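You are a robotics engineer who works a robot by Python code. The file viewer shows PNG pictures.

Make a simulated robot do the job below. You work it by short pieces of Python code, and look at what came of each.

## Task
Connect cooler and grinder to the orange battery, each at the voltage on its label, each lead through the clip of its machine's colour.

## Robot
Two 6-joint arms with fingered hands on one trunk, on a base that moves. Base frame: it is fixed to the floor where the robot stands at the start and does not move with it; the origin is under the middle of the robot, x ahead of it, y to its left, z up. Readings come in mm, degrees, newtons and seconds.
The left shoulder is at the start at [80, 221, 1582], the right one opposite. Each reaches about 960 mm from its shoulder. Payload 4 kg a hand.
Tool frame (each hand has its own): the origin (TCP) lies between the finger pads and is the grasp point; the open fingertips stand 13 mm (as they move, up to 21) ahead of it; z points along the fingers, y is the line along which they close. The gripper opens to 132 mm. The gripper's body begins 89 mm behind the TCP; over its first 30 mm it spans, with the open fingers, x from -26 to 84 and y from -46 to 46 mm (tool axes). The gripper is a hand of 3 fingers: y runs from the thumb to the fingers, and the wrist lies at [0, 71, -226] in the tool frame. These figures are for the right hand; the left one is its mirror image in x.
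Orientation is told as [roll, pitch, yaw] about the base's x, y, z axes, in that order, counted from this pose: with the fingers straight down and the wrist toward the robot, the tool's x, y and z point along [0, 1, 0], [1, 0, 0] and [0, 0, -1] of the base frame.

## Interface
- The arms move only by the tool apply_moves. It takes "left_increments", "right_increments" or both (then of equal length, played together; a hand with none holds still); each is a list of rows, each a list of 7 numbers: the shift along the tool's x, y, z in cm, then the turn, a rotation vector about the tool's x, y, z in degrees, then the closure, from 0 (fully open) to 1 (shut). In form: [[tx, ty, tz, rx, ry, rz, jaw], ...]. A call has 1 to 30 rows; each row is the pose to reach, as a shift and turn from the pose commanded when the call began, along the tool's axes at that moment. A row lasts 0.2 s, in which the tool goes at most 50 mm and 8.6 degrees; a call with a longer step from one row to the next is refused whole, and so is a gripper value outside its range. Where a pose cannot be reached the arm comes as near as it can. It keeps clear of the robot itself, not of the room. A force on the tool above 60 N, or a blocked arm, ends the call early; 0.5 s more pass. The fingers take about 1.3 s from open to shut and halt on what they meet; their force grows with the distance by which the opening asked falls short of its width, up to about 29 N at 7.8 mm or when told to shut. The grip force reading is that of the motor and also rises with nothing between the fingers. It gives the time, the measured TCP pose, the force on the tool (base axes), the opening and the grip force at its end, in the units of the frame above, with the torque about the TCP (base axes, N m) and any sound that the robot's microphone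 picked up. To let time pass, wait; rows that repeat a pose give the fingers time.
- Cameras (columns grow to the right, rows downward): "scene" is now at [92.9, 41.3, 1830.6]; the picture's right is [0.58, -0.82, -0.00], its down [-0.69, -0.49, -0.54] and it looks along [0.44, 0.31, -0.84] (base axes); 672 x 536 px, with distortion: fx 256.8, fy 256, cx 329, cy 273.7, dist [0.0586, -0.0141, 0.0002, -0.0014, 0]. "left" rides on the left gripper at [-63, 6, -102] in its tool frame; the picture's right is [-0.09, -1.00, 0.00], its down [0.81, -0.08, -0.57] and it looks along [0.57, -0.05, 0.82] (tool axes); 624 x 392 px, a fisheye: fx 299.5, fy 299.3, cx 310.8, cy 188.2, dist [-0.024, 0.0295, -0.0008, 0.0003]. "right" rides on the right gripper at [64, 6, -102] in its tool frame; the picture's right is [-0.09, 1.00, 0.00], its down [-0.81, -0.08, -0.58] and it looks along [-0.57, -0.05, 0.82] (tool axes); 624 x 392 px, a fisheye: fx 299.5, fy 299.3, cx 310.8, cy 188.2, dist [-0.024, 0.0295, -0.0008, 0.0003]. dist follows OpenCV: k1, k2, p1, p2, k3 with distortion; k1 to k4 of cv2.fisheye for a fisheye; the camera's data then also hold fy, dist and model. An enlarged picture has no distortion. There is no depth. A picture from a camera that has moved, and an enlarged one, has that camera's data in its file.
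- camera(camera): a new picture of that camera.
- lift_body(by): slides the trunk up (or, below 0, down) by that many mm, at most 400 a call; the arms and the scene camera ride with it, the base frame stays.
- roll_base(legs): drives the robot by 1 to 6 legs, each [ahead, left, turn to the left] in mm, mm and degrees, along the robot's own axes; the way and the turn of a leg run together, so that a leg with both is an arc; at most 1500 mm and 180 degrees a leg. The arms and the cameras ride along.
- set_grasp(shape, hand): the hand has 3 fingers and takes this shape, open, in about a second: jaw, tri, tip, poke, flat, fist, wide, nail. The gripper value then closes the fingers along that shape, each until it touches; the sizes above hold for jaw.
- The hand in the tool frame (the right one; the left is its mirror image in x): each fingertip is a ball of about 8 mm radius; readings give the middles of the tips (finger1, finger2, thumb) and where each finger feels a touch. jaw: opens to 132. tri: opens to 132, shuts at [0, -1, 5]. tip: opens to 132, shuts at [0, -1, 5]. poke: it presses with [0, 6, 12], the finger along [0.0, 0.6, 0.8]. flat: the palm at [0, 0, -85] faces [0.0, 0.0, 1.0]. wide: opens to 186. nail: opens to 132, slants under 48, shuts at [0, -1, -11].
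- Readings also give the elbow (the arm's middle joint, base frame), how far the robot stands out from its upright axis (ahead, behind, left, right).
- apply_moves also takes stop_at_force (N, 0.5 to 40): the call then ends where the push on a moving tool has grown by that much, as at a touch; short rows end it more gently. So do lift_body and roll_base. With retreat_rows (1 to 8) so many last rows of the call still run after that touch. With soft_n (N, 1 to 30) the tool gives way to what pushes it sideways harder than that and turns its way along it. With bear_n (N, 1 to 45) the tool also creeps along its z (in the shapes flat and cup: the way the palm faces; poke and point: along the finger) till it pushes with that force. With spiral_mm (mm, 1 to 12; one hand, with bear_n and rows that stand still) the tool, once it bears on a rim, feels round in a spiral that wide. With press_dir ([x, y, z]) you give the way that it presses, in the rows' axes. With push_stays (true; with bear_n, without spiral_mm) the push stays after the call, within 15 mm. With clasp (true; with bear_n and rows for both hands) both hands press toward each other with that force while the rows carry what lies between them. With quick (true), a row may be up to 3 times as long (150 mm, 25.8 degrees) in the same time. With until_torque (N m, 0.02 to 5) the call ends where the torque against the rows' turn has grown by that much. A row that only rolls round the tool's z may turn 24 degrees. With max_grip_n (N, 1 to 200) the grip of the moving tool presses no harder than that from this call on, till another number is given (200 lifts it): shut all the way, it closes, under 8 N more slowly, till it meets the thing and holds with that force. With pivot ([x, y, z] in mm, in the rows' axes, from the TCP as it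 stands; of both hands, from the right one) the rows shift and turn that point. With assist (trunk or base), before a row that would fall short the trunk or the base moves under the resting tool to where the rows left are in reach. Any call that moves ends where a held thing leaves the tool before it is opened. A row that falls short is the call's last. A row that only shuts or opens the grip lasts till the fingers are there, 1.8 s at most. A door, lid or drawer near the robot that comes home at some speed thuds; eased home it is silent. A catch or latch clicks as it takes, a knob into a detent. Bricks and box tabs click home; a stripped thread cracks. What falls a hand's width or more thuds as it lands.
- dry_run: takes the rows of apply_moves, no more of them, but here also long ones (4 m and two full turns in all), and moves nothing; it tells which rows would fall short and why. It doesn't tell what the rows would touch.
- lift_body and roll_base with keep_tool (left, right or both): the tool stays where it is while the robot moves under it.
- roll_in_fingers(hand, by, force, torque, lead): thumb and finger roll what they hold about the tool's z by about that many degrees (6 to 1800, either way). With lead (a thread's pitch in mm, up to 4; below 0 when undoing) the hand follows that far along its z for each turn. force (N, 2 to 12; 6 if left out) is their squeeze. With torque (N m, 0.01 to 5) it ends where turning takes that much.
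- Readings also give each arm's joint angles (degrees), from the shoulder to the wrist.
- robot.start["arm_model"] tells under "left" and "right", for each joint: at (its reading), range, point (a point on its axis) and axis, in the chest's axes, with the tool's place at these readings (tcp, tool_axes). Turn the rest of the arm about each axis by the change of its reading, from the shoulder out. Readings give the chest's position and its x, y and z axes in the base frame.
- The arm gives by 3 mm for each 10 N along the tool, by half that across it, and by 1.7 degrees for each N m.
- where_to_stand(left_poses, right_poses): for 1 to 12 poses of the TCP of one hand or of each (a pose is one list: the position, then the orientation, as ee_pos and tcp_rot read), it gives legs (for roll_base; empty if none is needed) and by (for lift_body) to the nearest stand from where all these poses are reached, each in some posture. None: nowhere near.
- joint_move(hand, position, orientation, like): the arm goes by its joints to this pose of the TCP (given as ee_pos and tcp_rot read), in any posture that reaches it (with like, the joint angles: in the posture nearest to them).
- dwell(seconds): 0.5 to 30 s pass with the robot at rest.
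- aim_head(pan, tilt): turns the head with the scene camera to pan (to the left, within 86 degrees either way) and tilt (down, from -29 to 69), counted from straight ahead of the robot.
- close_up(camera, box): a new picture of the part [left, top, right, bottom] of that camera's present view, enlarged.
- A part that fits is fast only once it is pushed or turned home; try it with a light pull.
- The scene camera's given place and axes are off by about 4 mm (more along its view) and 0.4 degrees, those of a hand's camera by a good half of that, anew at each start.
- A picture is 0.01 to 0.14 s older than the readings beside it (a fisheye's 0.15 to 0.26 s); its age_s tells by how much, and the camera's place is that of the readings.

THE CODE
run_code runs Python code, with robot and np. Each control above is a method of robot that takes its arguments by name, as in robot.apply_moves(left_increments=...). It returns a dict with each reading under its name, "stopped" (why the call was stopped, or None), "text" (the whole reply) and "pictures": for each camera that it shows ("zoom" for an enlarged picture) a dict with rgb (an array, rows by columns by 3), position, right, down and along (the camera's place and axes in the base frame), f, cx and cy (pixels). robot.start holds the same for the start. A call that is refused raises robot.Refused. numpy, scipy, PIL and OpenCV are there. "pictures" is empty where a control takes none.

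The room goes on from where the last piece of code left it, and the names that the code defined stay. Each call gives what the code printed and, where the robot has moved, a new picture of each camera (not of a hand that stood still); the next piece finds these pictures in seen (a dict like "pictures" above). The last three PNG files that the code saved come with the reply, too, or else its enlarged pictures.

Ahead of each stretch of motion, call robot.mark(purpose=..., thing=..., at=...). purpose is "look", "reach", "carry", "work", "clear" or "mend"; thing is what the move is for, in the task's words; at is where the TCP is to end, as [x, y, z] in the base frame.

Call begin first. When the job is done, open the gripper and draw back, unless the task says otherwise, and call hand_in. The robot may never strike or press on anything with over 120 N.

Request:
begin()

```text
The code runs in /workdir/runs/start0.
t: 0.0
left_ee_pos: [441.9, 592.2, 986.0]
left_tcp_rot: [0.0, 0.0, 0.0]
left_ft_force: [-0.4, 0.2, -0.8]
left_moment: [0.0, -0.02, -0.01]
left_width: 131.8
left_grasp_force: 0.1
left_shape: jaw
left_fingertips: [[-12.3, 74.6, 4.6], [12.4, 74.8, 5.4], [0.0, -74.7, 3.5]]
left_joint angles: [40.9, 32.2, 0.0, 52.1, -27.3, -114.0, -45.4]
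left_elbow: [255.8, 373.9, 1284.3]
right_ee_pos: [577.6, -450.2, 983.8]
right_tcp_rot: [-0.1, 0.1, 0.0]
right_ft_force: [-0.2, -0.6, 0.8]
right_moment: [-0.02, -0.02, 0.04]
right_width: 132.0
right_grasp_force: 0.0
right_shape: jaw
right_fingertips: [[12.2, 73.1, 5.1], [-11.6, 74.2, 5.1], [0.2, -74.7, 4.1]]
right_joint angles: [22.2, 45.3, 0.0, 28.3, -15.0, -110.7, -22.8]
right_elbow: [350.3, -333.8, 1345.0]
trunk travel left (down, up): [-835.0, 5.0]
robot x, y, heading: [-3.0, 2.0, 0.2]
stands out: [713.0, 290.0, 649.0, 502.0]
chest position: [4.8, 0.3, 1582.8]
chest axes: [[1.0, 0.0, -0.0031], [0.0, 1.0, -0.0004], [0.0031, 0.0004, 1.0]]
head pan, tilt: [35.3, 57.4]
at 0 s; pictures: scene, right, left
```

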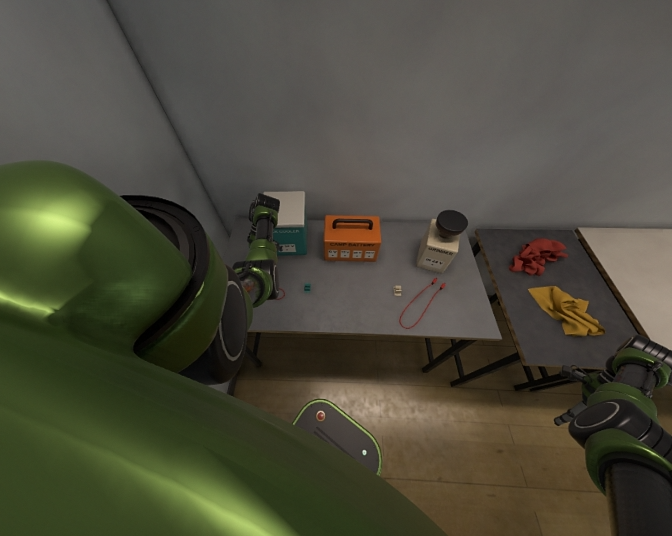

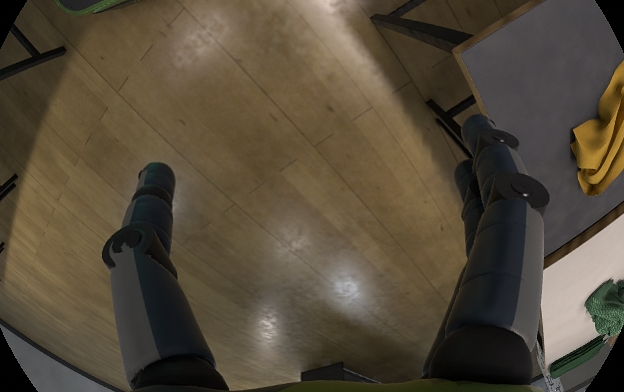

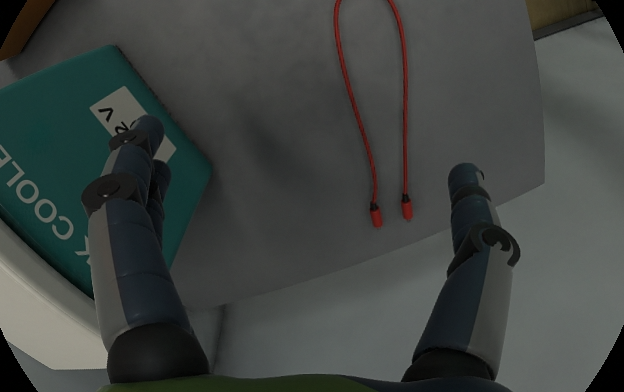

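```python
from PIL import Image
import json
print({k:(v if k not in('pictures','text') else '') for k,v in robot.start.items()})
for k,v in robot.start['pictures'].items():
    print(k,{a:b for a,b in v.items() if a!='rgb'})
def sv(r,name,cam='zoom'):
    Image.fromarray(r['pictures'][cam]['rgb']).save(name)
    return r['pictures'][cam]
Z={}
Z['a']=sv(robot.close_up(camera='scene',box=[220,170,510,350]),'a.png')
Z['b']=sv(robot.close_up(camera='scene',box=[300,200,400,300]),'b.png')
Z['c']=sv(robot.close_up(camera='scene',box=[380,200,480,340]),'c.png')
print(Z['a']['rgb'].shape)
```

```text
{'stopped': None, 'text': '', 't': 0.0, 'left_ee_pos': [441.9, 592.2, 986.0], 'left_tcp_rot': [0.0, 0.0, 0.0], 'left_ft_force': [-0.4, 0.2, -0.8], 'left_moment': [0.0, -0.02, -0.01], 'left_width': 131.8, 'left_grasp_force': 0.1, 'left_shape': 'jaw', 'left_fingertips': [[-12.3, 74.6, 4.6], [12.4, 74.8, 5.4], [0.0, -74.7, 3.5]], 'left_joint angles': [40.9, 32.2, 0.0, 52.1, -27.3, -114.0, -45.4], 'left_elbow': [255.8, 373.9, 1284.3], 'right_ee_pos': [577.6, -450.2, 983.8], 'right_tcp_rot': [-0.1, 0.1, 0.0], 'right_ft_force': [-0.2, -0.6, 0.8], 'right_moment': [-0.02, -0.02, 0.04], 'right_width': 132.0, 'right_grasp_force': 0.0, 'right_shape': 'jaw', 'right_fingertips': [[12.2, 73.1, 5.1], [-11.6, 74.2, 5.1], [0.2, -74.7, 4.1]], 'right_joint angles': [22.2, 45.3, 0.0, 28.3, -15.0, -110.7, -22.8], 'right_elbow': [350.3, -333.8, 1345.0], 'trunk travel left (down, up)': [-835.0, 5.0], 'robot x, y, heading': [-3.0, 2.0, 0.2], 'stands out': [713.0, 290.0, 649.0, 502.0], 'chest position': [4.8, 0.3, 1582.8], 'chest axes': [[1.0, 0.0, -0.0031], [0.0, 1.0, -0.0004], [0.0031, 0.0004, 1.0]], 'head pan, tilt': [35.3, 57.4], 'pictures': '', 'arm_model': {'left': {'at': [40.9, 32.17, 0.0, 52.12, -27.32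, -113.95, -45.44], 'range': [[-107.0, 107.0], [-66.0, 124.0], [0.0, 0.0], [2.0, 147.0], [-164.0, 164.0], [-115.0, 115.0], [-172.0, 172.0]], 'point': [[74.8, 220.2, 104.1], [75.1, 220.3, 0.5], [120.7, 259.5, -94.6], [251.2, 372.1, -296.2], [330.8, 440.9, -344.6], [505.8, 592.4, -367.2], [461.1, 592.4, -421.0]], 'axis': [[-0.0031, -0.0004, 1.0], [0.6547, -0.7559, 0.0017], [0.0, 0.0, 0.0], [0.6547, -0.7559, 0.0017], [-0.7524, -0.6515, 0.0971], [0.5485, -0.7013, -0.4553], [0.6388, 0.0001, 0.7694]], 'slides': [False, False, False, False, False, False, False], 'tcp': [436.3, 592.5, -593.1], 'tool_axes': [[-0.0004, 1.0, 0.0003], [1.0, 0.0004, 0.0053], [0.0053, 0.0003, -1.0]]}, 'right': {'at': [22.21, 45.31, 0.0, 28.29, -15.0, -110.67, -22.79], 'range': [[-107.0, 107.0], [-66.0, 124.0], [0.0, 0.0], [2.0, 147.0], [-164.0, 164.0], [-115.0, 115.0], [-172.0, 172.0]], 'point': [[74.8, -221.4, 103.9], [75.1, -221.4, 0.3], [149.4, -251.6, -78.6], [347.3, -332.2, -235.7], [434.8, -367.8, -302.7], [641.6, -452.1, -367.8], [596.9, -452.1, -421.6]], 'axis': [[0.0031, 0.0004, -1.0], [-0.378, -0.9258, -0.0015], [0.0, 0.0, 0.0], [-0.378, -0.9258, -0.0015], [0.889, -0.3625, -0.2798], [-0.2982, -0.922, 0.2471], [-0.6389, 0.0005, -0.7692]], 'slides': [False, False, False, False, False, False, False], 'tcp': [572.0, -452.0, -593.8], 'tool_axes': [[0.0002, 1.0, 0.0005], [1.0, -0.0002, 0.005], [0.005, 0.0005, -1.0]]}}}
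scene {'position': array([  92.9,   41.3, 1830.6]), 'right': array([ 0.5779, -0.8161, -0.0015]), 'down': array([-0.6891, -0.487 , -0.5366]), 'along': array([ 0.4372,  0.3111, -0.8438]), 'f': 256.8, 'cx': 329.0, 'cy': 273.7, 'fy': 256.0, 'dist': array([ 0.0586, -0.0141,  0.0002, -0.0014,  0.    ]), 'model': 'radial', 'age_s': 0.031}
right {'position': array([ 585.3, -387.3, 1086.2]), 'right': array([ 0.9959, -0.0908, -0.0014]), 'down': array([-0.0734, -0.8141,  0.576 ]), 'along': array([-0.0535, -0.5735, -0.8174]), 'f': 299.5, 'cx': 310.8, 'cy': 188.2, 'fy': 299.3, 'dist': array([-0.024 ,  0.0295, -0.0008,  0.0003]), 'model': 'fisheye', 'age_s': 0.202}
left {'position': array([ 447.6,  527.7, 1089. ]), 'right': array([-0.9957, -0.0932,  0.0021]), 'down': array([-0.0749,  0.8146,  0.5752]), 'along': array([-0.0554,  0.5725, -0.818 ]), 'f': 299.5, 'cx': 310.8, 'cy': 188.2, 'fy': 299.3, 'dist': array([-0.024 ,  0.0295, -0.0008,  0.0003]), 'model': 'fisheye', 'age_s': 0.232}
(538, 672, 3)
at 0 s; pictures: a.png, b.png, c.png
```

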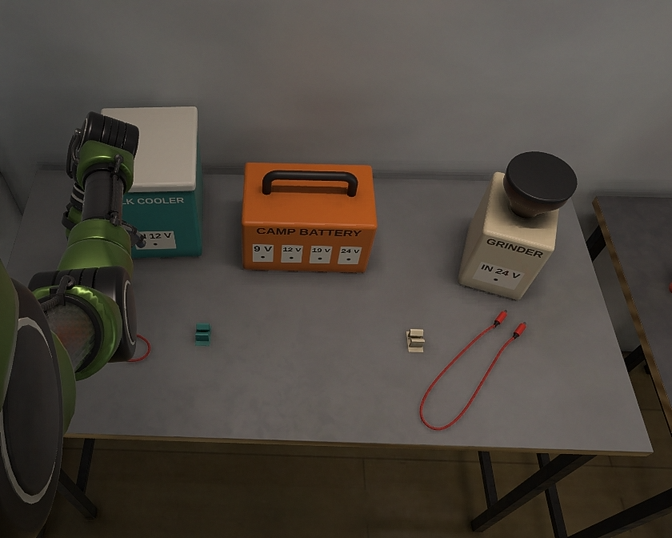

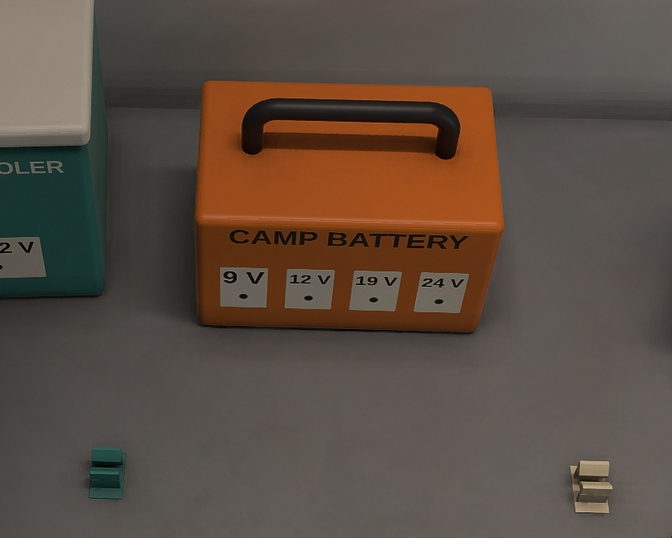

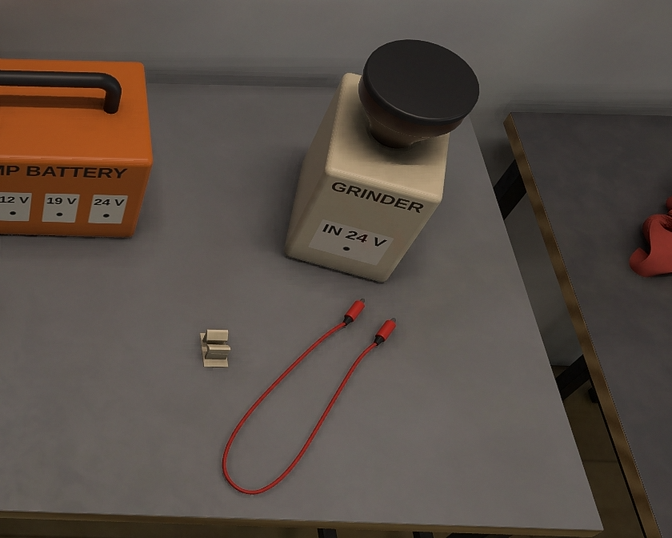

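```python
Z['d']=sv(robot.close_up(camera='scene',box=[415,265,460,301]),'a.png')
Z['e']=sv(robot.close_up(camera='scene',box=[380,277,416,305]),'b.png')
Z['f']=sv(robot.close_up(camera='left',box=[330,170,450,250]),'c.png')
for k in 'def': print({a:b for a,b in Z[k].items() if a!='rgb'})
```

```text
{'position': array([  92.9,   41.3, 1830.6]), 'right': array([ 0.5779, -0.8161, -0.0015]), 'down': array([-0.6891, -0.487 , -0.5366]), 'along': array([ 0.4372,  0.3111, -0.8438]), 'f': 3838.4, 'cx': -1270.4, 'cy': 130.2, 'age_s': 0.031}
{'position': array([  92.9,   41.3, 1830.6]), 'right': array([ 0.5779, -0.8161, -0.0015]), 'down': array([-0.6891, -0.487 , -0.5366]), 'along': array([ 0.4372,  0.3111, -0.8438]), 'f': 4185.7, 'cx': -784.1, 'cy': -13.5, 'age_s': 0.031}
{'position': array([ 447.6,  527.7, 1089. ]), 'right': array([-0.9957, -0.0932,  0.0021]), 'down': array([-0.0749,  0.8146,  0.5752]), 'along': array([-0.0554,  0.5725, -0.818 ]), 'f': 1393.9, 'cx': -89.9, 'cy': 199.4, 'age_s': 0.232}
at 0 s; pictures: a.png, b.png, c.png
```

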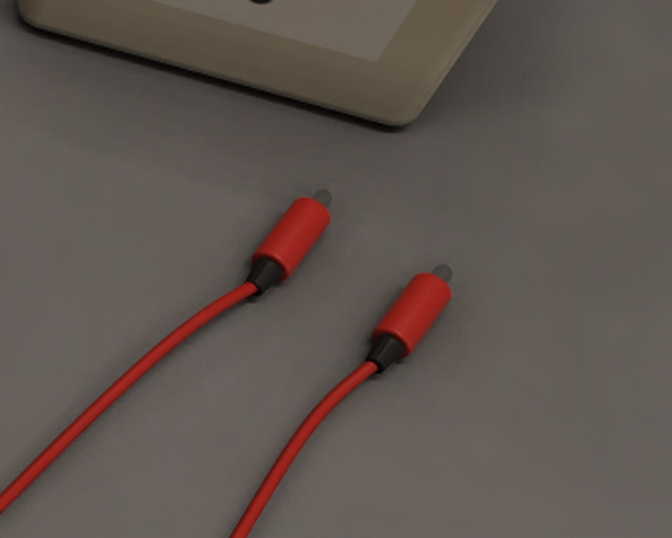

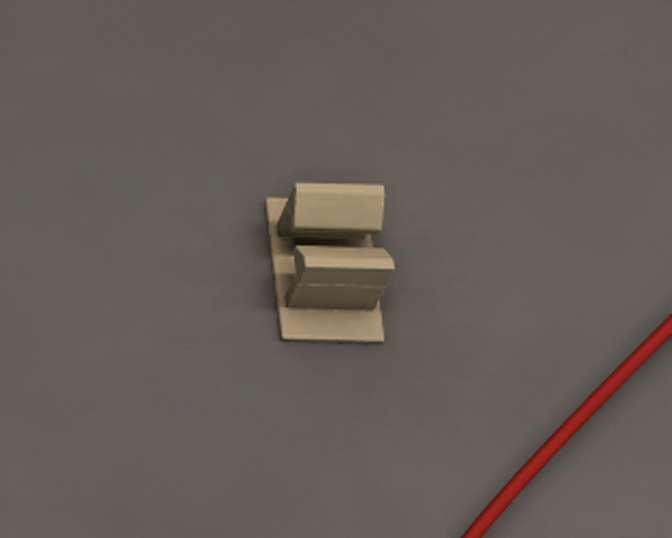

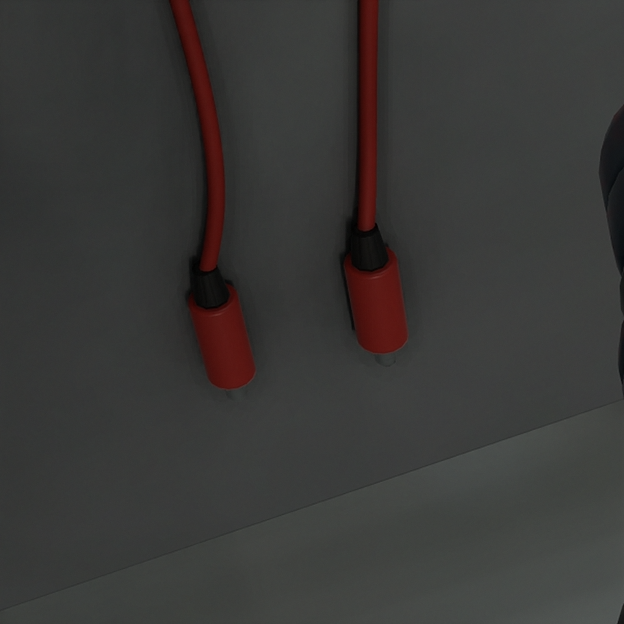

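```python
import cv2
from scipy.spatial.transform import Rotation as Rot
np.set_printoptions(precision=1,suppress=True,linewidth=150)
def ray(p,u,v):
    fy=p.get('fy',p['f'])
    K=np.array([[p['f'],0,p['cx']],[0,fy,p['cy']],[0,0,1.]])
    pt=np.array([[[u,v]]],float)
    if p.get('model')=='fisheye':
        x,y=cv2.fisheye.undistortPoints(pt,K,np.array(p['dist'],float)).ravel()
    elif p.get('model')=='radial':
        x,y=cv2.undistortPointsIter(pt,K,np.array(p['dist'],float),None,None,(3,100,1e-9)).ravel()
    else:
        x,y=(u-p['cx'])/p['f'],(v-p['cy'])/fy
    d=x*np.array(p['right'])+y*np.array(p['down'])+np.array(p['along'])
    return np.array(p['position'],float),d/np.linalg.norm(d)
def proj(p,X):
    X=np.array(X,float)-p['position']
    c=np.array([X@p['right'],X@p['down'],X@p['along']])
    fy=p.get('fy',p['f'])
    K=np.array([[p['f'],0,p['cx']],[0,fy,p['cy']],[0,0,1.]])
    if p.get('model')=='fisheye':
        r=np.hypot(c[0],c[1]); th=np.arctan2(r,c[2]); k=p['dist']
        td=th*(1+k[0]*th**2+k[1]*th**4+k[2]*th**6+k[3]*th**8)
        return np.array([p['cx']+p['f']*td*c[0]/r,p['cy']+fy*td*c[1]/r])
    if p.get('model')=='radial':
        return cv2.projectPoints(c.reshape(1,3),np.zeros(3),np.zeros(3),K,np.array(p['dist'],float))[0].ravel()
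    return np.array([p['cx']+p['f']*c[0]/c[2],p['cy']+fy*c[1]/c[2]])
def onz(p,u,v,z):
    o,d=ray(p,u,v); return o+d*(z-o[2])/d[2]
def onplane(p,u,v,P0,n):
    o,d=ray(p,u,v); return o+d*((np.array(P0)-o)@n)/(d@n)
def tri(*obs):
    A=np.zeros((3,3));b=np.zeros(3);rs=[]
    for p,u,v in obs:
        o,d=ray(p,u,v);M=np.eye(3)-np.outer(d,d);A+=M;b+=M@o;rs.append((o,d,M))
    X=np.linalg.solve(A,b)
    return X,[round(float(np.linalg.norm(M@(X-o))),1) for o,d,M in rs]
S0=robot.start['pictures']
Z['g']=sv(robot.close_up(camera='scene',box=[255,215,325,305]),'a.png')
Z['h']=sv(robot.close_up(camera='left',box=[60,20,260,200]),'b.png')
Z['i']=sv(robot.close_up(camera='left',box=[300,0,460,120]),'c.png')
```

```text
at 0 s; pictures: a.png, b.png, c.png
```

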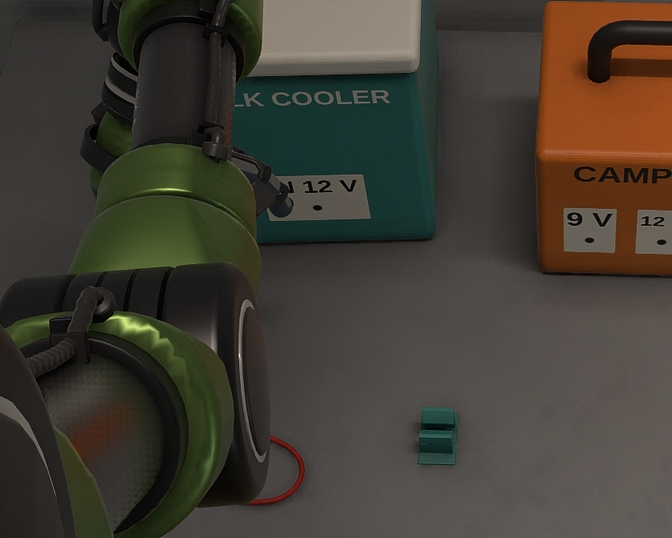

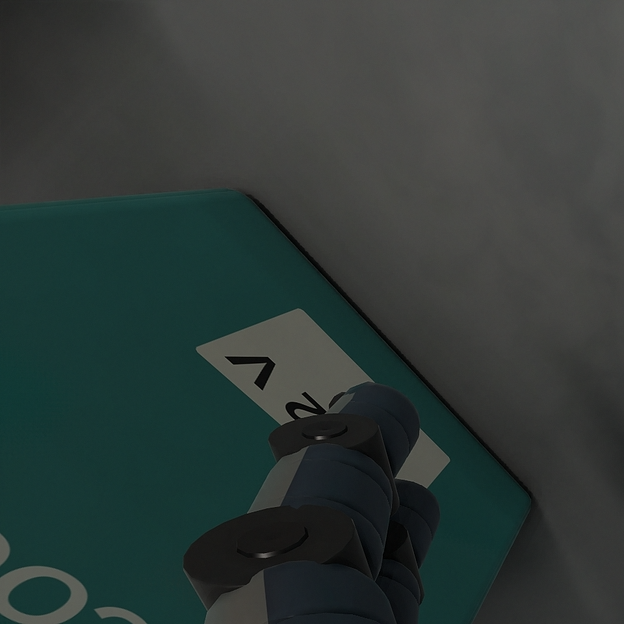

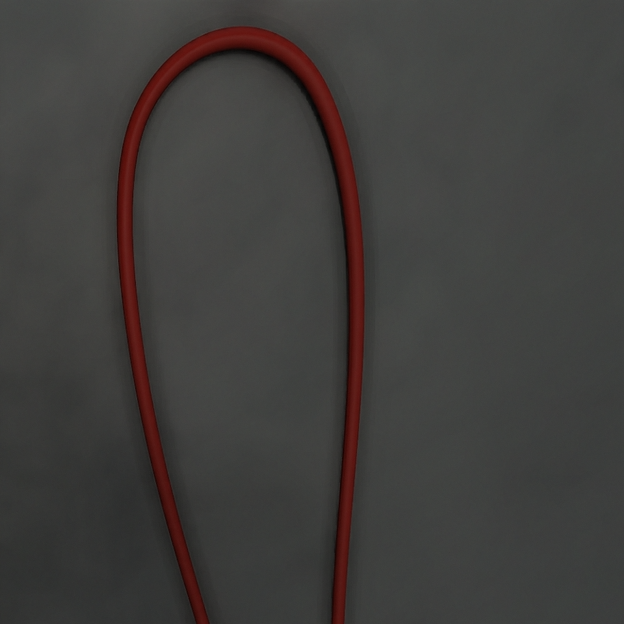

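```python
print('label BR',tri((Z['g'],371,218),(Z['h'],301,308)))
print('label TR',tri((Z['g'],365,174),(Z['h'],196,348)))
print('socket',tri((Z['g'],318,208),(Z['h'],337,401)))
print('corner',tri((Z['g'],433,238),(Z['h'],245,193)))
```

```text
label BR (array([600. , 591.2, 870.5]), [1.9, 1.9])
label TR (array([606.5, 594.9, 914.8]), [2.7, 2.7])
socket (array([560.3, 602.6, 921.2]), [0.9, 0.9])
corner (array([633.4, 559.4, 832.6]), [1.7, 1.7])
at 0 s; pictures: none, as the robot has not moved
```

```python
zt=830
a=Z['a']
for n,(u,v) in dict(tFR=(652,452),tFL=(64,433),tBR=(571,178),tBL=(38,170),batL=(244,269),batR=(365,272),grL=(459,284),grR=(520,299),cooR=(202,255),clipT=(203,339),clipB=(416,345),p1=(501,318),p2=(520,330),loop=(437,429),t2=(594,198)).items():
    print(n,onz(a,u,v,zt))
print('cooL',onz(Z['h'],532,497,zt), onz(Z['h'],245,193,zt))
print('plugs L',onz(Z['f'],222,340,zt+7),onz(Z['f'],377,300,zt+7))
print('loop L',onz(Z['i'],240,38,zt+2))
print('table corner L',onz(S0['left'],545,183,zt),onz(S0['left'],535,40,zt),onz(S0['left'],230,305,zt))
print(robot.start['text'])
```

```text
tFR [ 751.6 -313.1  830. ]
tFL [202.4 521.1 830. ]
tBR [1287.6   17.7  830. ]
tBL [ 614.7 1013.6  830. ]
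batL [661.2 470.6 830. ]
batR [796.  266.9 830. ]
grL [878.5  99.6 830. ]
grR [914.8 -13.2 830. ]
cooR [640.  561.8 830. ]
clipT [485.8 439.1 830. ]
clipB [705.6 106.1 830. ]
p1 [852.5  -0.1 830. ]
p2 [848.4 -40.1 830. ]
loop [579.1   1.  830. ]
t2 [1258.3  -44.2  830. ]
cooL [533.8 690.8 830. ] [633.3 559.  830. ]
plugs L [352.8 738.  837. ] [319.5 722.6 837. ]
loop L [404.8 503.7 832. ]
table corner L [119.9 671.9 830. ] [224.5 508.7 830. ] [540. 954. 830.]
t: 0.0
left_ee_pos: [441.9, 592.2, 986.0]
left_tcp_rot: [0.0, 0.0, 0.0]
left_ft_force: [-0.4, 0.2, -0.8]
left_moment: [0.0, -0.02, -0.01]
left_width: 131.8
left_grasp_force: 0.1
left_shape: jaw
left_fingertips: [[-12.3, 74.6, 4.6], [12.4, 74.8, 5.4], [0.0, -74.7, 3.5]]
left_joint angles: [40.9, 32.2, 0.0, 52.1, -27.3, -114.0, -45.4]
left_elbow: [255.8, 373.9, 1284.3]
right_ee_pos: [577.6, -450.2, 983.8]
right_tcp_rot: [-0.1, 0.1, 0.0]
right_ft_force: [-0.2, -0.6, 0.8]
right_moment: [-0.02, -0.02, 0.04]
right_width: 132.0
right_grasp_force: 0.0
right_shape: jaw
right_fingertips: [[12.2, 73.1, 5.1], [-11.6, 74.2, 5.1], [0.2, -74.7, 4.1]]
right_joint angles: [22.2, 45.3, 0.0, 28.3, -15.0, -110.7, -22.8]
right_elbow: [350.3, -333.8, 1345.0]
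trunk travel left (down, up): [-835.0, 5.0]
robot x, y, heading: [-3.0, 2.0, 0.2]
stands out: [713.0, 290.0, 649.0, 502.0]
chest position: [4.8, 0.3, 1582.8]
chest axes: [[1.0, 0.0, -0.0031], [0.0, 1.0, -0.0004], [0.0031, 0.0004, 1.0]]
head pan, tilt: [35.3, 57.4]
at 0 s; pictures: none, as the robot has not moved
```

```python
th=np.radians(33.4)
A=np.array([np.cos(th),np.sin(th),0]);L=np.array([-np.sin(th),np.cos(th),0]);U=np.array([0,0,1.])
TM=np.array([A,L,U])
def T(X): return TM@np.array(X,float)
def W(t): return TM.T@np.array(t,float)
Z['j']=sv(robot.close_up(camera='left',box=[480,0,624,120]),'a.png')
print('wall floor',T(onz(S0['left'],536,40,0)),T(onz(S0['left'],590,22,0)),T(onz(S0['left'],536,30,0)))
d=Z['d']
for n,uv in dict(rear=(269,264),front=(313,209),tip=(324,195),relief=(254,287),sideL=(275,228),sideR=(311,245)).items(): print(n,T(onz(d,*uv,837)))
f=Z['f']
for n,uv in dict(rear=(371,263),front=(383,338),tip=(387,360),relief=(366,229),sideL=(351,305),sideR=(404,298),cl=(358,150),cr=(377,150)).items(): print(n,T(onz(f,*uv,837)))
b=Z['b']
for n,uv in dict(s9=(243,296),s12=(308,298),s19=(373,300),s24=(439,302),topL=(198,220),topR=(502,226)).items(): print(n,T(onplane(b,*uv,W([811,0,0]),A)))
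print('cooler top',T(onplane(Z['g'],418,60,W([838,0,0]),A)), 'sock',T(onplane(Z['g'],318,208,W([832,0,0]),A)))
c=Z['c']
gn=W([np.cos(np.radians(-15.6)),np.sin(np.radians(-15.6)),0])
print('gr sock',T(onplane(c,346,248,W([788,-400,0]),gn)),'top',T(onplane(c,326,175,W([788,-400,0]),gn)))
for z in (100,200,300): print('base',onz(S0['scene'],322,400,z),onz(S0['scene'],381,450,z))
```

```text
wall floor [-168.5  645.5    0. ] [-533.   653.8    0. ] [-179.3  603.1    0. ]
rear [ 699.1 -457.3  837. ]
front [ 719.  -474.1  837. ]
tip [ 724.1 -478.3  837. ]
relief [ 690.9 -451.3  837. ]
sideL [ 711.8 -461.3  837. ]
sideR [ 706.2 -471.1  837. ]
rear [662.5 416.1 837. ]
front [666.8 439.4 837. ]
tip [668.  446.6 837. ]
relief [660.5 406.2 837. ]
sideL [670.3 426.  837. ]
sideR [658.8 429.8 837. ]
cl [655.6 384.9 837. ]
cr [652.  386.8 837. ]
s9 [811.   -8.4 873. ]
s12 [811.  -64.3 872.5]
s19 [ 811.  -120.2  872.1]
s24 [ 811.  -176.9  871.7]
topL [811.   28.7 973.2]
topR [ 811.  -213.5  975.1]
cooler top [ 838.   112.8 1040.6] sock [832.  204.6 877.4]
gr sock [ 772.5 -455.5  872.7] top [ 788.3 -398.8  986.9]
base [228.2 191.2 100. ] [ 220.6 -214.1  100. ]
base [220.4 182.5 200. ] [ 213.2 -199.4  200. ]
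base [212.6 173.9 300. ] [ 205.8 -184.6  300. ]
at 0 s; pictures: a.png
```

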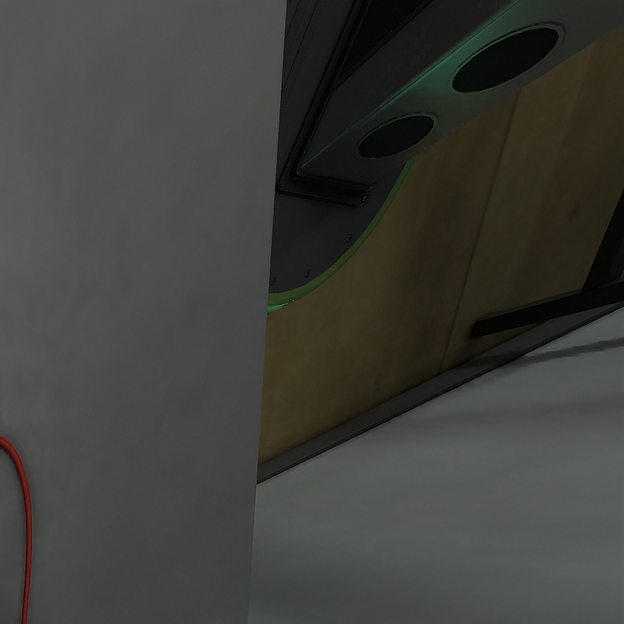

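```python
from scipy.optimize import least_squares
AM=robot.start['arm_model']
R0=np.array([[0,1,0],[1,0,0],[0,0,-1.]]).T
def rpy2R(rpy): return Rot.from_euler('xyz',rpy,degrees=True).as_matrix()@R0
def R2rpy(R): return Rot.from_matrix(R@R0.T).as_euler('xyz',degrees=True)
def fk(h,q):
    m=AM[h];R=np.eye(3);t=np.zeros(3);pts=[]
    for i in range(7):
        p=np.array(m['point'][i]);pts.append(R@p+t)
        ax=np.array(m['axis'][i])
        if np.linalg.norm(ax)<.5: continue
        Ri=Rot.from_rotvec(ax/np.linalg.norm(ax)*np.radians(q[i]-m['at'][i])).as_matrix()
        t=R@(p-Ri@p)+t;R=R@Ri
    return R@np.array(m['tcp'])+t,R@np.array(m['tool_axes']).T,pts
idx=[0,1,3,4,5,6]
def ik(h,p,R,q0):
    m=AM[h];lo=np.array(m['range'])[idx,0];hi=np.array(m['range'])[idx,1]
    def full(x):
        q=np.zeros(7);q[idx]=x;return q
    def res(x):
        P,Q,_=fk(h,full(x));return np.r_[P-p,200*Rot.from_matrix(Q@R.T).as_rotvec()]
    s=least_squares(res,np.clip(np.array(q0)[idx],lo+.01,hi-.01),bounds=(lo,hi))
    return full(s.x),np.linalg.norm(s.fun)
def toolR(h,head,tilt,roll=0):
    # in table frame; head = plug pin direction (deg from A), tilt = fingers lean toward the pin direction
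    d=np.array([np.cos(np.radians(head)),np.sin(np.radians(head)),0]);t=np.radians(tilt)
    z=np.sin(t)*d-np.cos(t)*U;fw=np.cos(t)*d+np.sin(t)*U
    x=-fw if h=='right' else fw
    R=np.array([x,np.cross(z,x),z]).T
    return Rot.from_rotvec(d*np.radians(roll)).as_matrix()@R
tests=dict(right=[([709,-466,838],-40,30),([683,-497,838],-40,30),([755,-450,873],-15,30),([795,-177,873],0,30),([647,-330,845],90,0),([647,-330,845],-90,0),([795,-64,873],0,30),([647,70,845],90,20)],
 left=[([700,422,838],75,30),([664,427,838],80,30),([815,204,873],4,30),([795,-64,873],0,30),([647,130,845],-90,0),([647,130,845],90,0),([647,-270,845],-90,20)])
for a0,zc in [(150,1450),(150,1380)]:
  print('stand',a0,zc)
  for h in tests:
    for p,hd,tl in tests[h]:
        q,e=ik(h,np.array(p)-[a0,-30,zc],toolR(h,hd,tl),[10,20,0,70,-40,-70,-90])
        print(h,p,hd,tl,q,round(e,1),'elbow',fk(h,q)[2][3]+[a0,-30,zc])
```

```text
stand 150 1450
right [709, -466, 838] -40 30 [ 11.3  11.4   0.   75.2 -48.6 -86.3 -47. ] 0.0 elbow [ 335.2 -273.  1090.5]
right [683, -497, 838] -40 30 [ 16.    8.4   0.   79.1 -48.5 -83.4 -50.8] 0.0 elbow [ 314.9 -276.7 1085.1]
right [755, -450, 873] -15 30 [ 13.   10.6   0.   82.2 -44.  -71.  -70.3] 0.0 elbow [ 329.6 -275.2 1088.9]
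right [795, -177, 873] 0 30 [-17.6  15.3   0.   75.7 -47.5 -81.  -57.8] 0.0 elbow [ 355.5 -210.2 1099.1]
right [647, -330, 845] 90 0 [   4.3   -5.     0.    99.5  -10.5  -53.4 -172. ] 46.9 elbow [ 231.5 -251.7 1073.4]
right [647, -330, 845] -90 0 [   9.6   13.1    0.    74.4   -7.4 -115.   -12.5] 58.2 elbow [ 346.7 -271.7 1094.1]
right [795, -64, 873] 0 30 [-29.5  23.4   0.   63.8 -48.4 -87.3 -47. ] 0.0 elbow [ 386.3 -160.7 1121.9]
right [647, 70, 845] 90 20 [ -34.9    7.     0.    84.8  -11.5  -49.3 -133.6] 0.0 elbow [ 294.8 -203.5 1083. ]
left [700, 422, 838] 75 30 [  11.5   24.9    0.    55.5  -41.1 -106.9  -18.2] 0.0 elbow [ 414.6  228.8 1126.9]
left [664, 427, 838] 80 30 [  13.1   20.4    0.    62.5  -40.3 -110.9  -17.2] 0.0 elbow [ 387.9  227.9 1112.6]
left [815, 204, 873] 4 30 [ -7.7  16.5   0.   74.  -46.7 -76.3 -61.5] 0.0 elbow [ 368.1  171.3 1102.2]
left [795, -64, 873] 0 30 [-35.5  31.    0.   51.6 -48.1 -88.7 -39.6] 0.0 elbow [ 409.8   59.4 1149. ]
left [647, 130, 845] -90 0 [  -9.8   -4.1    0.    99.7   -7.5  -56.4 -168.3] 0.0 elbow [ 237.3  188.5 1073.8]
left [647, 130, 845] 90 0 [  -7.4   12.3    0.    75.4    5.8 -115.     9.7] 59.5 elbow [ 342.3  175.3 1092.5]
left [647, -270, 845] -90 20 [ -47.6   22.9    0.    62.8  -23.8  -47.3 -114.9] 0.0 elbow [ 348.1   56.8 1120.1]
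stand 150 1380
right [709, -466, 838] -40 30 [ 11.3  10.7   0.   87.9 -48.6 -94.2 -56. ] 0.0 elbow [ 330.8 -272.1 1019.1]
right [683, -497, 838] -40 30 [ 16.    7.9   0.   91.5 -48.1 -91.3 -59.7] 0.0 elbow [ 311.7 -275.8 1014.3]
right [755, -450, 873] -15 30 [ 13.   11.    0.   93.2 -41.9 -79.4 -78.4] 0.0 elbow [ 332.4 -275.8 1019.8]
right [795, -177, 873] 0 30 [-17.6  15.5   0.   87.2 -46.7 -88.9 -66.3] 0.0 elbow [ 356.3 -209.9 1029.4]
right [647, -330, 845] 90 0 [   4.3   -4.3    0.   110.4   -9.4  -64.9 -172. ] 51.9 elbow [ 236.1 -252.  1003.5]
right [647, -330, 845] -90 0 [   9.9    4.3    0.    95.3   -8.3 -115.   -14.7] 97.8 elbow [ 291.2 -262.7 1009.4]
right [795, -64, 873] 0 30 [-29.5  22.8   0.   76.5 -48.6 -95.3 -56. ] 0.0 elbow [ 383.1 -162.5 1049.8]
right [647, 70, 845] 90 20 [ -34.9    7.3    0.    96.1  -10.   -60.7 -136.3] 0.0 elbow [ 296.3 -202.5 1013.4]
left [700, 422, 838] 75 30 [  11.6   22.1    0.    71.2  -44.8 -115.   -27.9] 5.6 elbow [ 398.7  225.9 1047.8]
left [664, 427, 838] 80 30 [  13.5   16.3    0.    78.7  -44.5 -115.   -26.9] 19.5 elbow [ 363.9  223.5 1031.6]
left [815, 204, 873] 4 30 [ -7.7  16.6   0.   85.6 -45.2 -84.4 -70. ] 0.0 elbow [ 368.3  171.3 1032.3]
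left [795, -64, 873] 0 30 [-35.5  29.2   0.   66.4 -48.6 -97.3 -49.2] 0.0 elbow [ 402.    65.  1072.1]
left [647, 130, 845] -90 0 [  -9.8   -3.1    0.   110.4   -6.7  -68.  -169.9] 0.0 elbow [ 243.7  187.4 1004. ]
left [647, 130, 845] 90 0 [  -7.7    3.6    0.    96.     6.4 -115.    11.4] 98.9 elbow [ 287.   182.2 1008.8]
left [647, -270, 845] -90 20 [ -47.6   21.9    0.    76.   -20.3  -58.6 -120.6] 0.0 elbow [ 344.3   61.1 1047. ]
at 0 s; pictures: none, as the robot has not moved
```

```python
from scipy.interpolate import PchipInterpolator
from scipy.spatial.transform import RotationSpline, Slerp
last=dict(robot.start)
JAW={'left':0.0,'right':0.0}
def upd(r):
    for k,v in r.items():
        if k not in('pictures',): last[k]=v
    return r
def pose(h): return np.array(last[h+'_ee_pos'],float),rpy2R(last[h+'_tcp_rot'])
def tpose(h):
    p,R=pose(h);return T(p),TM@R
def mkpath(h,wps,vmax=40,wmax=7,n=None):
    # wps: list of (pos_table, R_table or None, jaw or None)
    p0,Rc=tpose(h);P=[p0];Rs=[Rc];J=[JAW[h]]
    for p,R,j in wps:
        P.append(np.array(p,float));Rs.append(Rs[-1] if R is None else R);J.append(J[-1] if j is None else j)
    s=[0]
    for i in range(1,len(P)):
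        ang=np.degrees(Rot.from_matrix(Rs[i-1].T@Rs[i]).magnitude())
        s.append(s[-1]+max(np.linalg.norm(P[i]-P[i-1])/vmax,ang/wmax,0.3))
    s=np.array(s);need=int(np.ceil(s[-1]*1.22))+1
    if n is None: return need
    fp=PchipInterpolator(s,np.array(P));sl=Slerp(s,Rot.from_matrix(np.array(Rs)))
    k=(np.arange(n)+.5)/n;w=np.minimum(1,np.minimum(k,1-k)/0.18+.15);u=np.clip(np.cumsum(w)/w.sum()*s[-1],0,s[-1])
    rows=[]
    for x in u:
        d=Rc.T@(fp(x)-p0)/10;rv=Rot.from_matrix(Rc.T@sl(x).as_matrix()).as_rotvec(degrees=True)
        rows.append([*map(float,d),*map(float,rv),float(np.clip(np.interp(x,s,J),0,1))])
    return rows
def rep(r,hs=('left','right')):
    print('t',r['t'],'stopped',r['stopped'],{k:v for k,v in r.items() if 'sound' in k or 'hear' in k})
    for h in hs:
        p,R=tpose(h)
        print(h,'T',p,'F',T(last[h+'_ft_force']),'M',np.round(T(last[h+'_moment']),2).tolist(),'w',last[h+'_width'],'gf',last[h+'_grasp_force'],'q',last[h+'_joint angles'])
    for k in r:
        if k not in robot.start and k not in ('text',): print('  ',k,r[k])
def go(left=None,right=None,vmax=40,wmax=7,dry=False,hold=0,**kw):
    hs={h:w for h,w in (('left',left),('right',right)) if w}
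    n=max(mkpath(h,w,vmax,wmax) for h,w in hs.items())
    rows={h+'_increments':mkpath(h,w,vmax,wmax,n) for h,w in hs.items()}
    for k in rows: rows[k]+= [rows[k][-1]]*hold
    if dry:
        print(n,robot.dry_run(**rows)['text']);return
    r=upd(robot.apply_moves(**rows,**kw))
    for h in hs: JAW[h]=rows[h+'_increments'][-1][6]
    rep(r,hs);return r
def cl(w): return 1-w/132
# poses as they will be at the new stand, expressed in the present robot frame
def pre(p,R): return T(np.array(p,float)-[150,-30,-110]),TM@R
pr,Rr=pre([540,-450,1000],toolR('right',-35,28))
pl,Rl=pre([560,400,1000],toolR('left',55,28))
go(left=[(pl,Rl,0)],right=[(pr,Rr,0)],dry=True)
```

```text
12 left hand would fall short: row 2, 3, 4, 5, 6, 7, 8, 9, 10, 11 (row 2: joint 5 at its end (1 is at the shoulder); short by 13.0 mm and 2.0 degrees; another posture of the arm reaches the last pose; with assist the robot looks for a place from which the rows are in reach)
right hand would fall short: row 2, 3, 4, 5, 6, 7, 8, 9, 10, 11, 12 (row 2: joint 5 at its end (1 is at the shoulder); short by 16.0 mm and 4.0 degrees; another posture of the arm reaches the last pose; with assist the robot looks for a place from which the rows are in reach)
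left fingertips at the last pose, as now bent (base frame): [[465.0, 381.0, 1101.0], [477.0, 399.0, 1112.0], [349.0, 475.0, 1107.0]]
right fingertips at the last pose, as now bent (base frame): [[424.0, -356.0, 1102.0], [441.0, -368.0, 1114.0], [347.0, -484.0, 1108.0]]
at 0 s; pictures: scene
```

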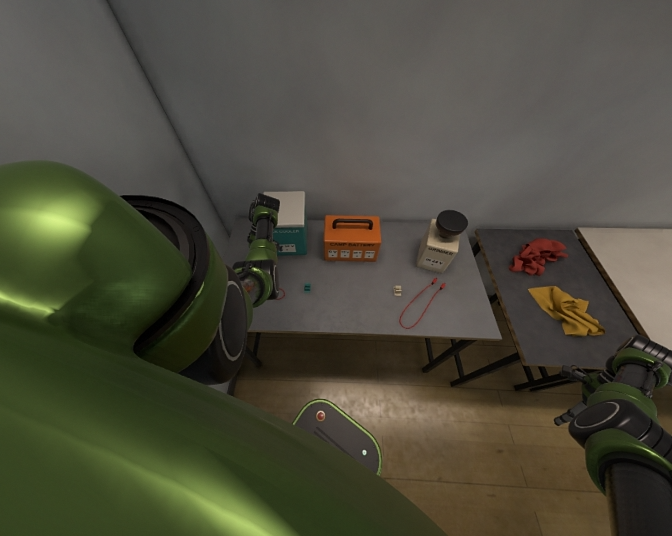

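```python
def mid(h,p,R,fp,fr,dz=0):
    p0,R_=tpose(h)
    return (p0+(p-p0)*fp+[0,0,dz], Slerp([0,1],Rot.from_matrix([R_,R]))(fr).as_matrix(),None)
pr,Rr=pre([560,-470,980],toolR('right',-25,28))
pl,Rl=pre([560,400,980],toolR('left',25,28))
wl=[mid('left',pl,Rl,.3,.5,-25),(pl,Rl,0)]
wr=[mid('right',pr,Rr,.3,.5,-20),(pr,Rr,0)]
go(left=wl,right=wr,dry=True)
```

```text
14 every row is in reach
left fingertips at the last pose, as now bent (base frame): [[433.0, 360.0, 1081.0], [452.0, 369.0, 1092.0], [379.0, 499.0, 1087.0]]
right fingertips at the last pose, as now bent (base frame): [[432.0, -371.0, 1082.0], [451.0, -380.0, 1094.0], [378.0, -510.0, 1088.0]]
at 0 s; pictures: scene
```

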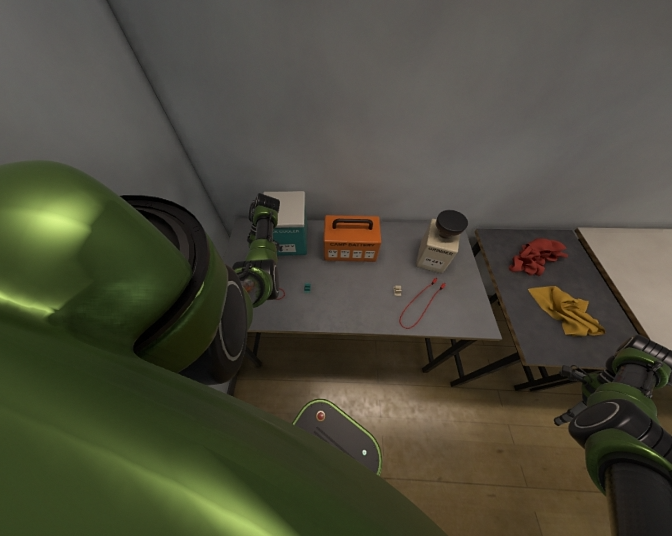

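```python
def mark(purpose,thing,at): robot.mark(purpose=purpose,thing=thing,at=[round(float(x)) for x in W(at)])
mark('reach',"grinder's lead",[560,-470,980])
go(left=wl,right=wr)
r=upd(robot.roll_base(legs=[[157,12,33.2]]));print(r['text'])
```

```text
t 4.0 stopped None {}
left T [ 578.6  133.8 1089.7] F [-0.6 -0.1  0.3] M [-0.02, -0.02, 0.04] w 131.8 gf 0.1 q [21.1, -14.0, 0.0, 123.8, -42.0, -86.1, -81.8]
right T [  98.8 -592.4 1092.9] F [-0.7  0.2 -0.1] M [-0.0, 0.01, -0.03] w 132.0 gf 0.0 q [23.1, -13.2, 0.0, 123.8, -41.0, -85.8, -83.8]
   left joints allow a turn about the tool's z of [70.0, -40.0]
   right joints allow a turn about the tool's z of [40.0, -70.0]
t: 6.6
left_ee_pos: [250.1, 641.5, 1089.9]
left_tcp_rot: [27.9, 0.1, -31.8]
left_ft_force: [0.3, -0.1, -0.1]
left_moment: [-0.06, 0.0, -0.01]
left_width: 131.8
left_grasp_force: 0.2
left_shape: jaw
left_fingertips: [[-12.3, 74.6, 4.6], [12.4, 74.8, 5.4], [0.0, -74.7, 3.5]]
left_joint angles: [21.0, -14.0, 0.0, 123.8, -42.0, -86.2, -81.8]
left_elbow: [57.7, 242.7, 1208.0]
right_ee_pos: [726.8, -90.4, 1093.6]
right_tcp_rot: [-27.7, -0.1, 98.0]
right_ft_force: [0.4, -0.6, -0.7]
right_moment: [0.01, 0.01, -0.01]
right_width: 132.0
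right_grasp_force: 0.1
right_shape: jaw
right_fingertips: [[12.2, 73.1, 5.1], [-11.6, 74.2, 5.1], [0.2, -74.7, 4.1]]
right_joint angles: [23.1, -13.2, 0.0, 123.8, -41.0, -85.7, -83.8]
right_elbow: [282.5, -93.0, 1207.6]
trunk travel left (down, up): [-835.0, 5.0]
robot x, y, heading: [141.3, 56.5, 33.3]
stands out: [466.0, 290.0, 515.0, 524.0]
chest position: [145.2, 57.2, 1583.1]
chest axes: [[0.8372, 0.5468, -0.0018], [-0.5468, 0.8372, -0.0003], [0.0014, 0.0012, 1.0]]
head pan, tilt: [35.3, 57.4]
at 7 s; pictures: scene, right, left
```

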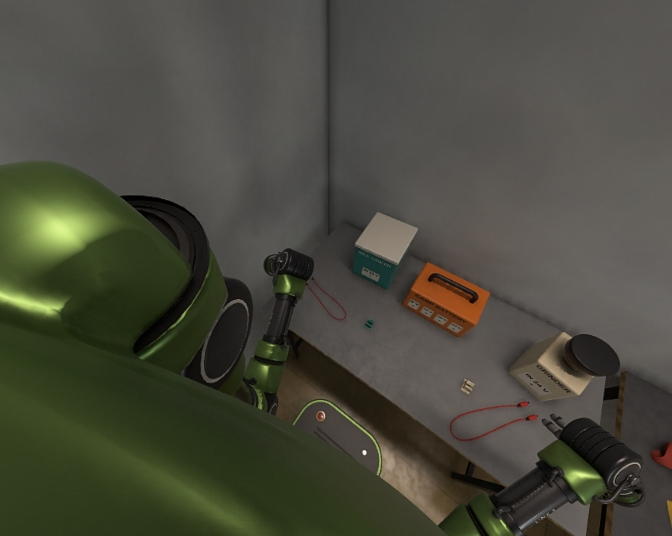

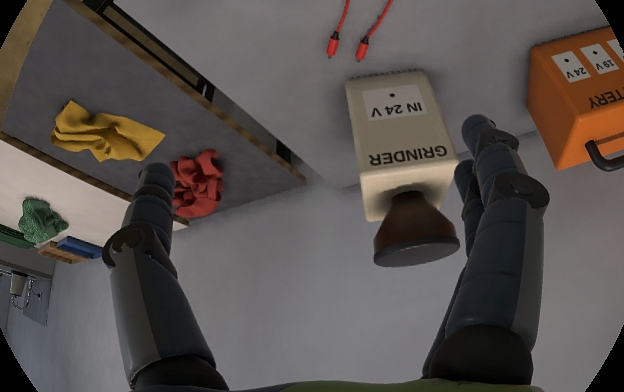

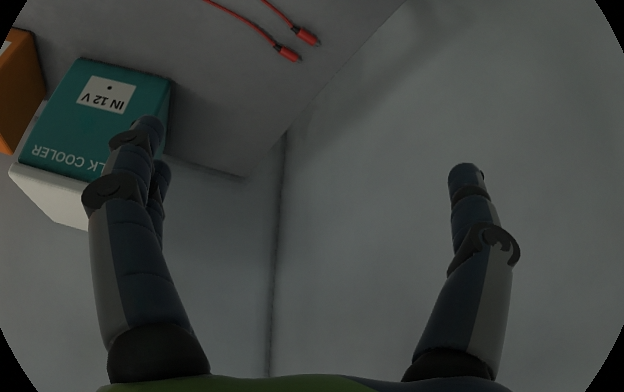

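```python
def zoom(cam,X,half,name=None,ref=None):
    p=ref or robot.camera(camera=cam)['pictures'][cam]
    u,v=proj(p,W(X));H_,W_=p['rgb'].shape[:2]
    hx=half;hy=half*(0.8 if cam=='scene' else 1)
    u=min(max(u,hx),W_-hx);v=min(max(v,hy),H_-hy)
    z=robot.close_up(camera=cam,box=[int(round(u-hx)),int(round(v-hy)),int(round(u+hx)),int(round(v+hy))])['pictures']['zoom']
    if name: Image.fromarray(z['rgb']).save(name)
    return z
Z['k']=zoom('scene',[647,-300,840],16,'a.png')
Z['l']=zoom('scene',[647,99,840],14,'b.png')
Z['r1']=zoom('right',[730,-470,850],60,'c.png')
Z['l1']=zoom('left',[690,420,838],45)
Z['l1s']=zoom('left',[832,204,875],45)
Z['r1b']=zoom('right',[811,-150,872],45)
Z['s1b']=zoom('scene',[811,-93,872],36)
Z['s1c']=zoom('scene',[832,204,875],20)
Z['s1g']=zoom('scene',[730,-470,850],40)
mark('reach',"grinder's lead",[560,-470,980])
r=upd(robot.lift_body(by=-110));rep(r)
r=upd(robot.aim_head(pan=0,tilt=58))
r=upd(robot.set_grasp(shape='tip',hand='right'));print(r['text'])
```

```text
t 8.5 stopped None {}
left T [560.5 395.5 981.5] F [ 0.3 -0.4  0. ] M [0.02, 0.03, -0.01] w 131.8 gf 0.0 q [21.1, -14.1, 0.0, 123.7, -42.0, -85.9, -81.7]
right T [ 554.  -475.   984.4] F [ 0.1  1.1 -0.3] M [0.01, -0.01, 0.0] w 132.0 gf 0.0 q [23.2, -13.4, 0.0, 123.7, -40.9, -85.5, -83.7]
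t: 10.8
left_ee_pos: [250.1, 638.7, 981.0]
left_tcp_rot: [28.0, 0.1, -31.9]
left_ft_force: [-0.3, -0.3, 0.1]
left_moment: [-0.01, -0.02, 0.01]
left_width: 131.8
left_grasp_force: 0.0
left_shape: jaw
left_fingertips: [[-12.3, 74.6, 4.6], [12.4, 74.8, 5.4], [0.0, -74.7, 3.5]]
left_joint angles: [21.1, -14.1, 0.0, 123.6, -42.0, -85.9, -81.6]
left_elbow: [57.4, 239.5, 1100.1]
right_ee_pos: [724.9, -91.7, 983.7]
right_tcp_rot: [-27.8, -0.2, 97.9]
right_ft_force: [-0.2, -0.5, 0.2]
right_moment: [0.01, 0.01, 0.05]
right_width: 132.0
right_grasp_force: 0.1
right_shape: tip
right_fingertips: [[12.2, 73.1, 5.1], [-11.6, 74.2, 5.1], [0.2, -74.7, 4.1]]
right_joint angles: [23.1, -13.2, 0.0, 123.5, -41.0, -85.5, -83.6]
right_elbow: [283.1, -99.0, 1096.3]
trunk travel left (down, up): [-725.0, 115.0]
robot x, y, heading: [141.3, 56.5, 33.2]
stands out: [465.0, 290.0, 515.0, 525.0]
chest position: [144.0, 56.1, 1472.9]
chest axes: [[0.8373, 0.5468, -0.001], [-0.5468, 0.8373, 0.0], [0.0009, 0.0006, 1.0]]
head pan, tilt: [0.1, 58.0]
at 11 s; pictures: scene, right, left, a.png, b.png, c.png
```

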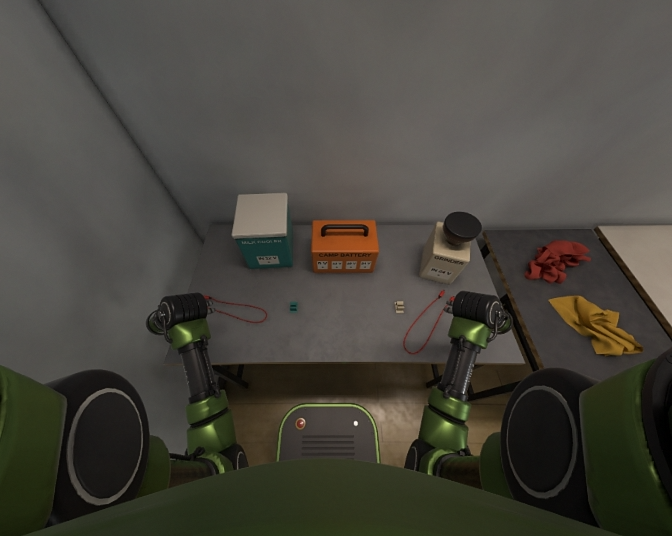

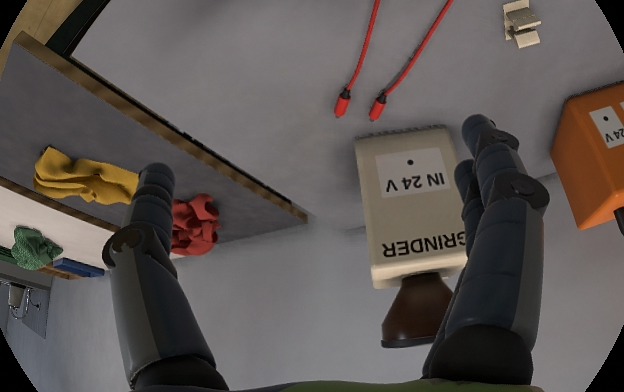

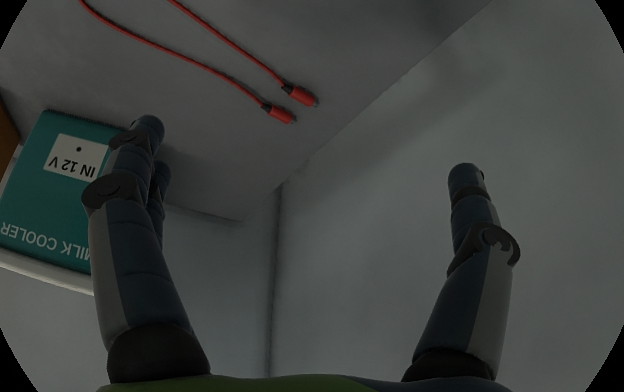

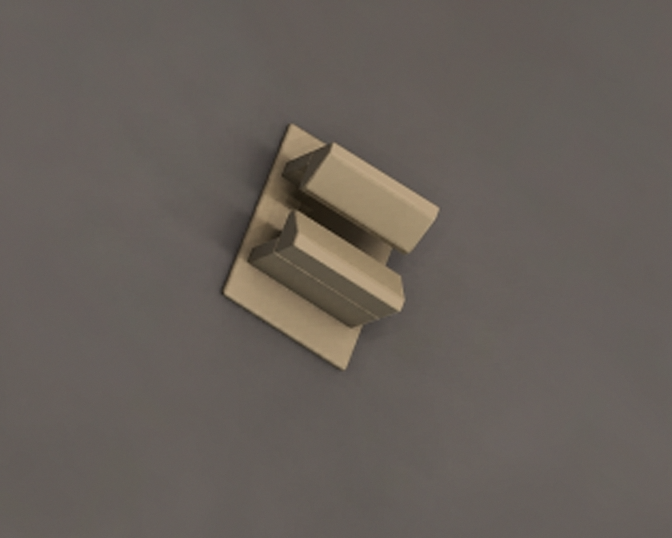

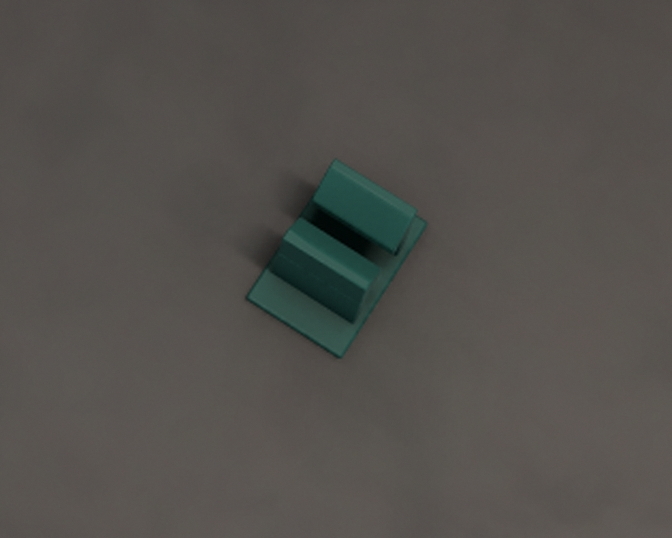

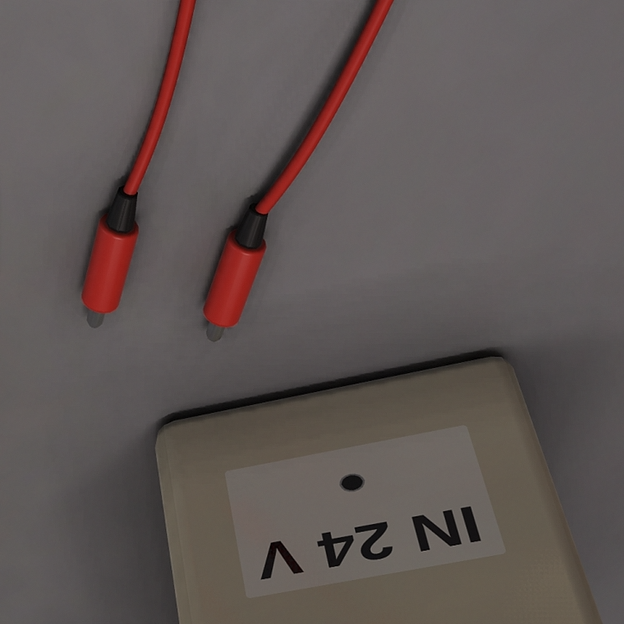

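```python
Z['r2c']=sv(robot.close_up(camera='right',box=[490,0,554,56]),'a.png')
Z['r2p']=sv(robot.close_up(camera='right',box=[325,70,397,142]),'b.png')
Z['r2g']=sv(robot.close_up(camera='right',box=[350,115,460,205]),'c.png')
```

```text
at 11 s; pictures: a.png, b.png, c.png
```

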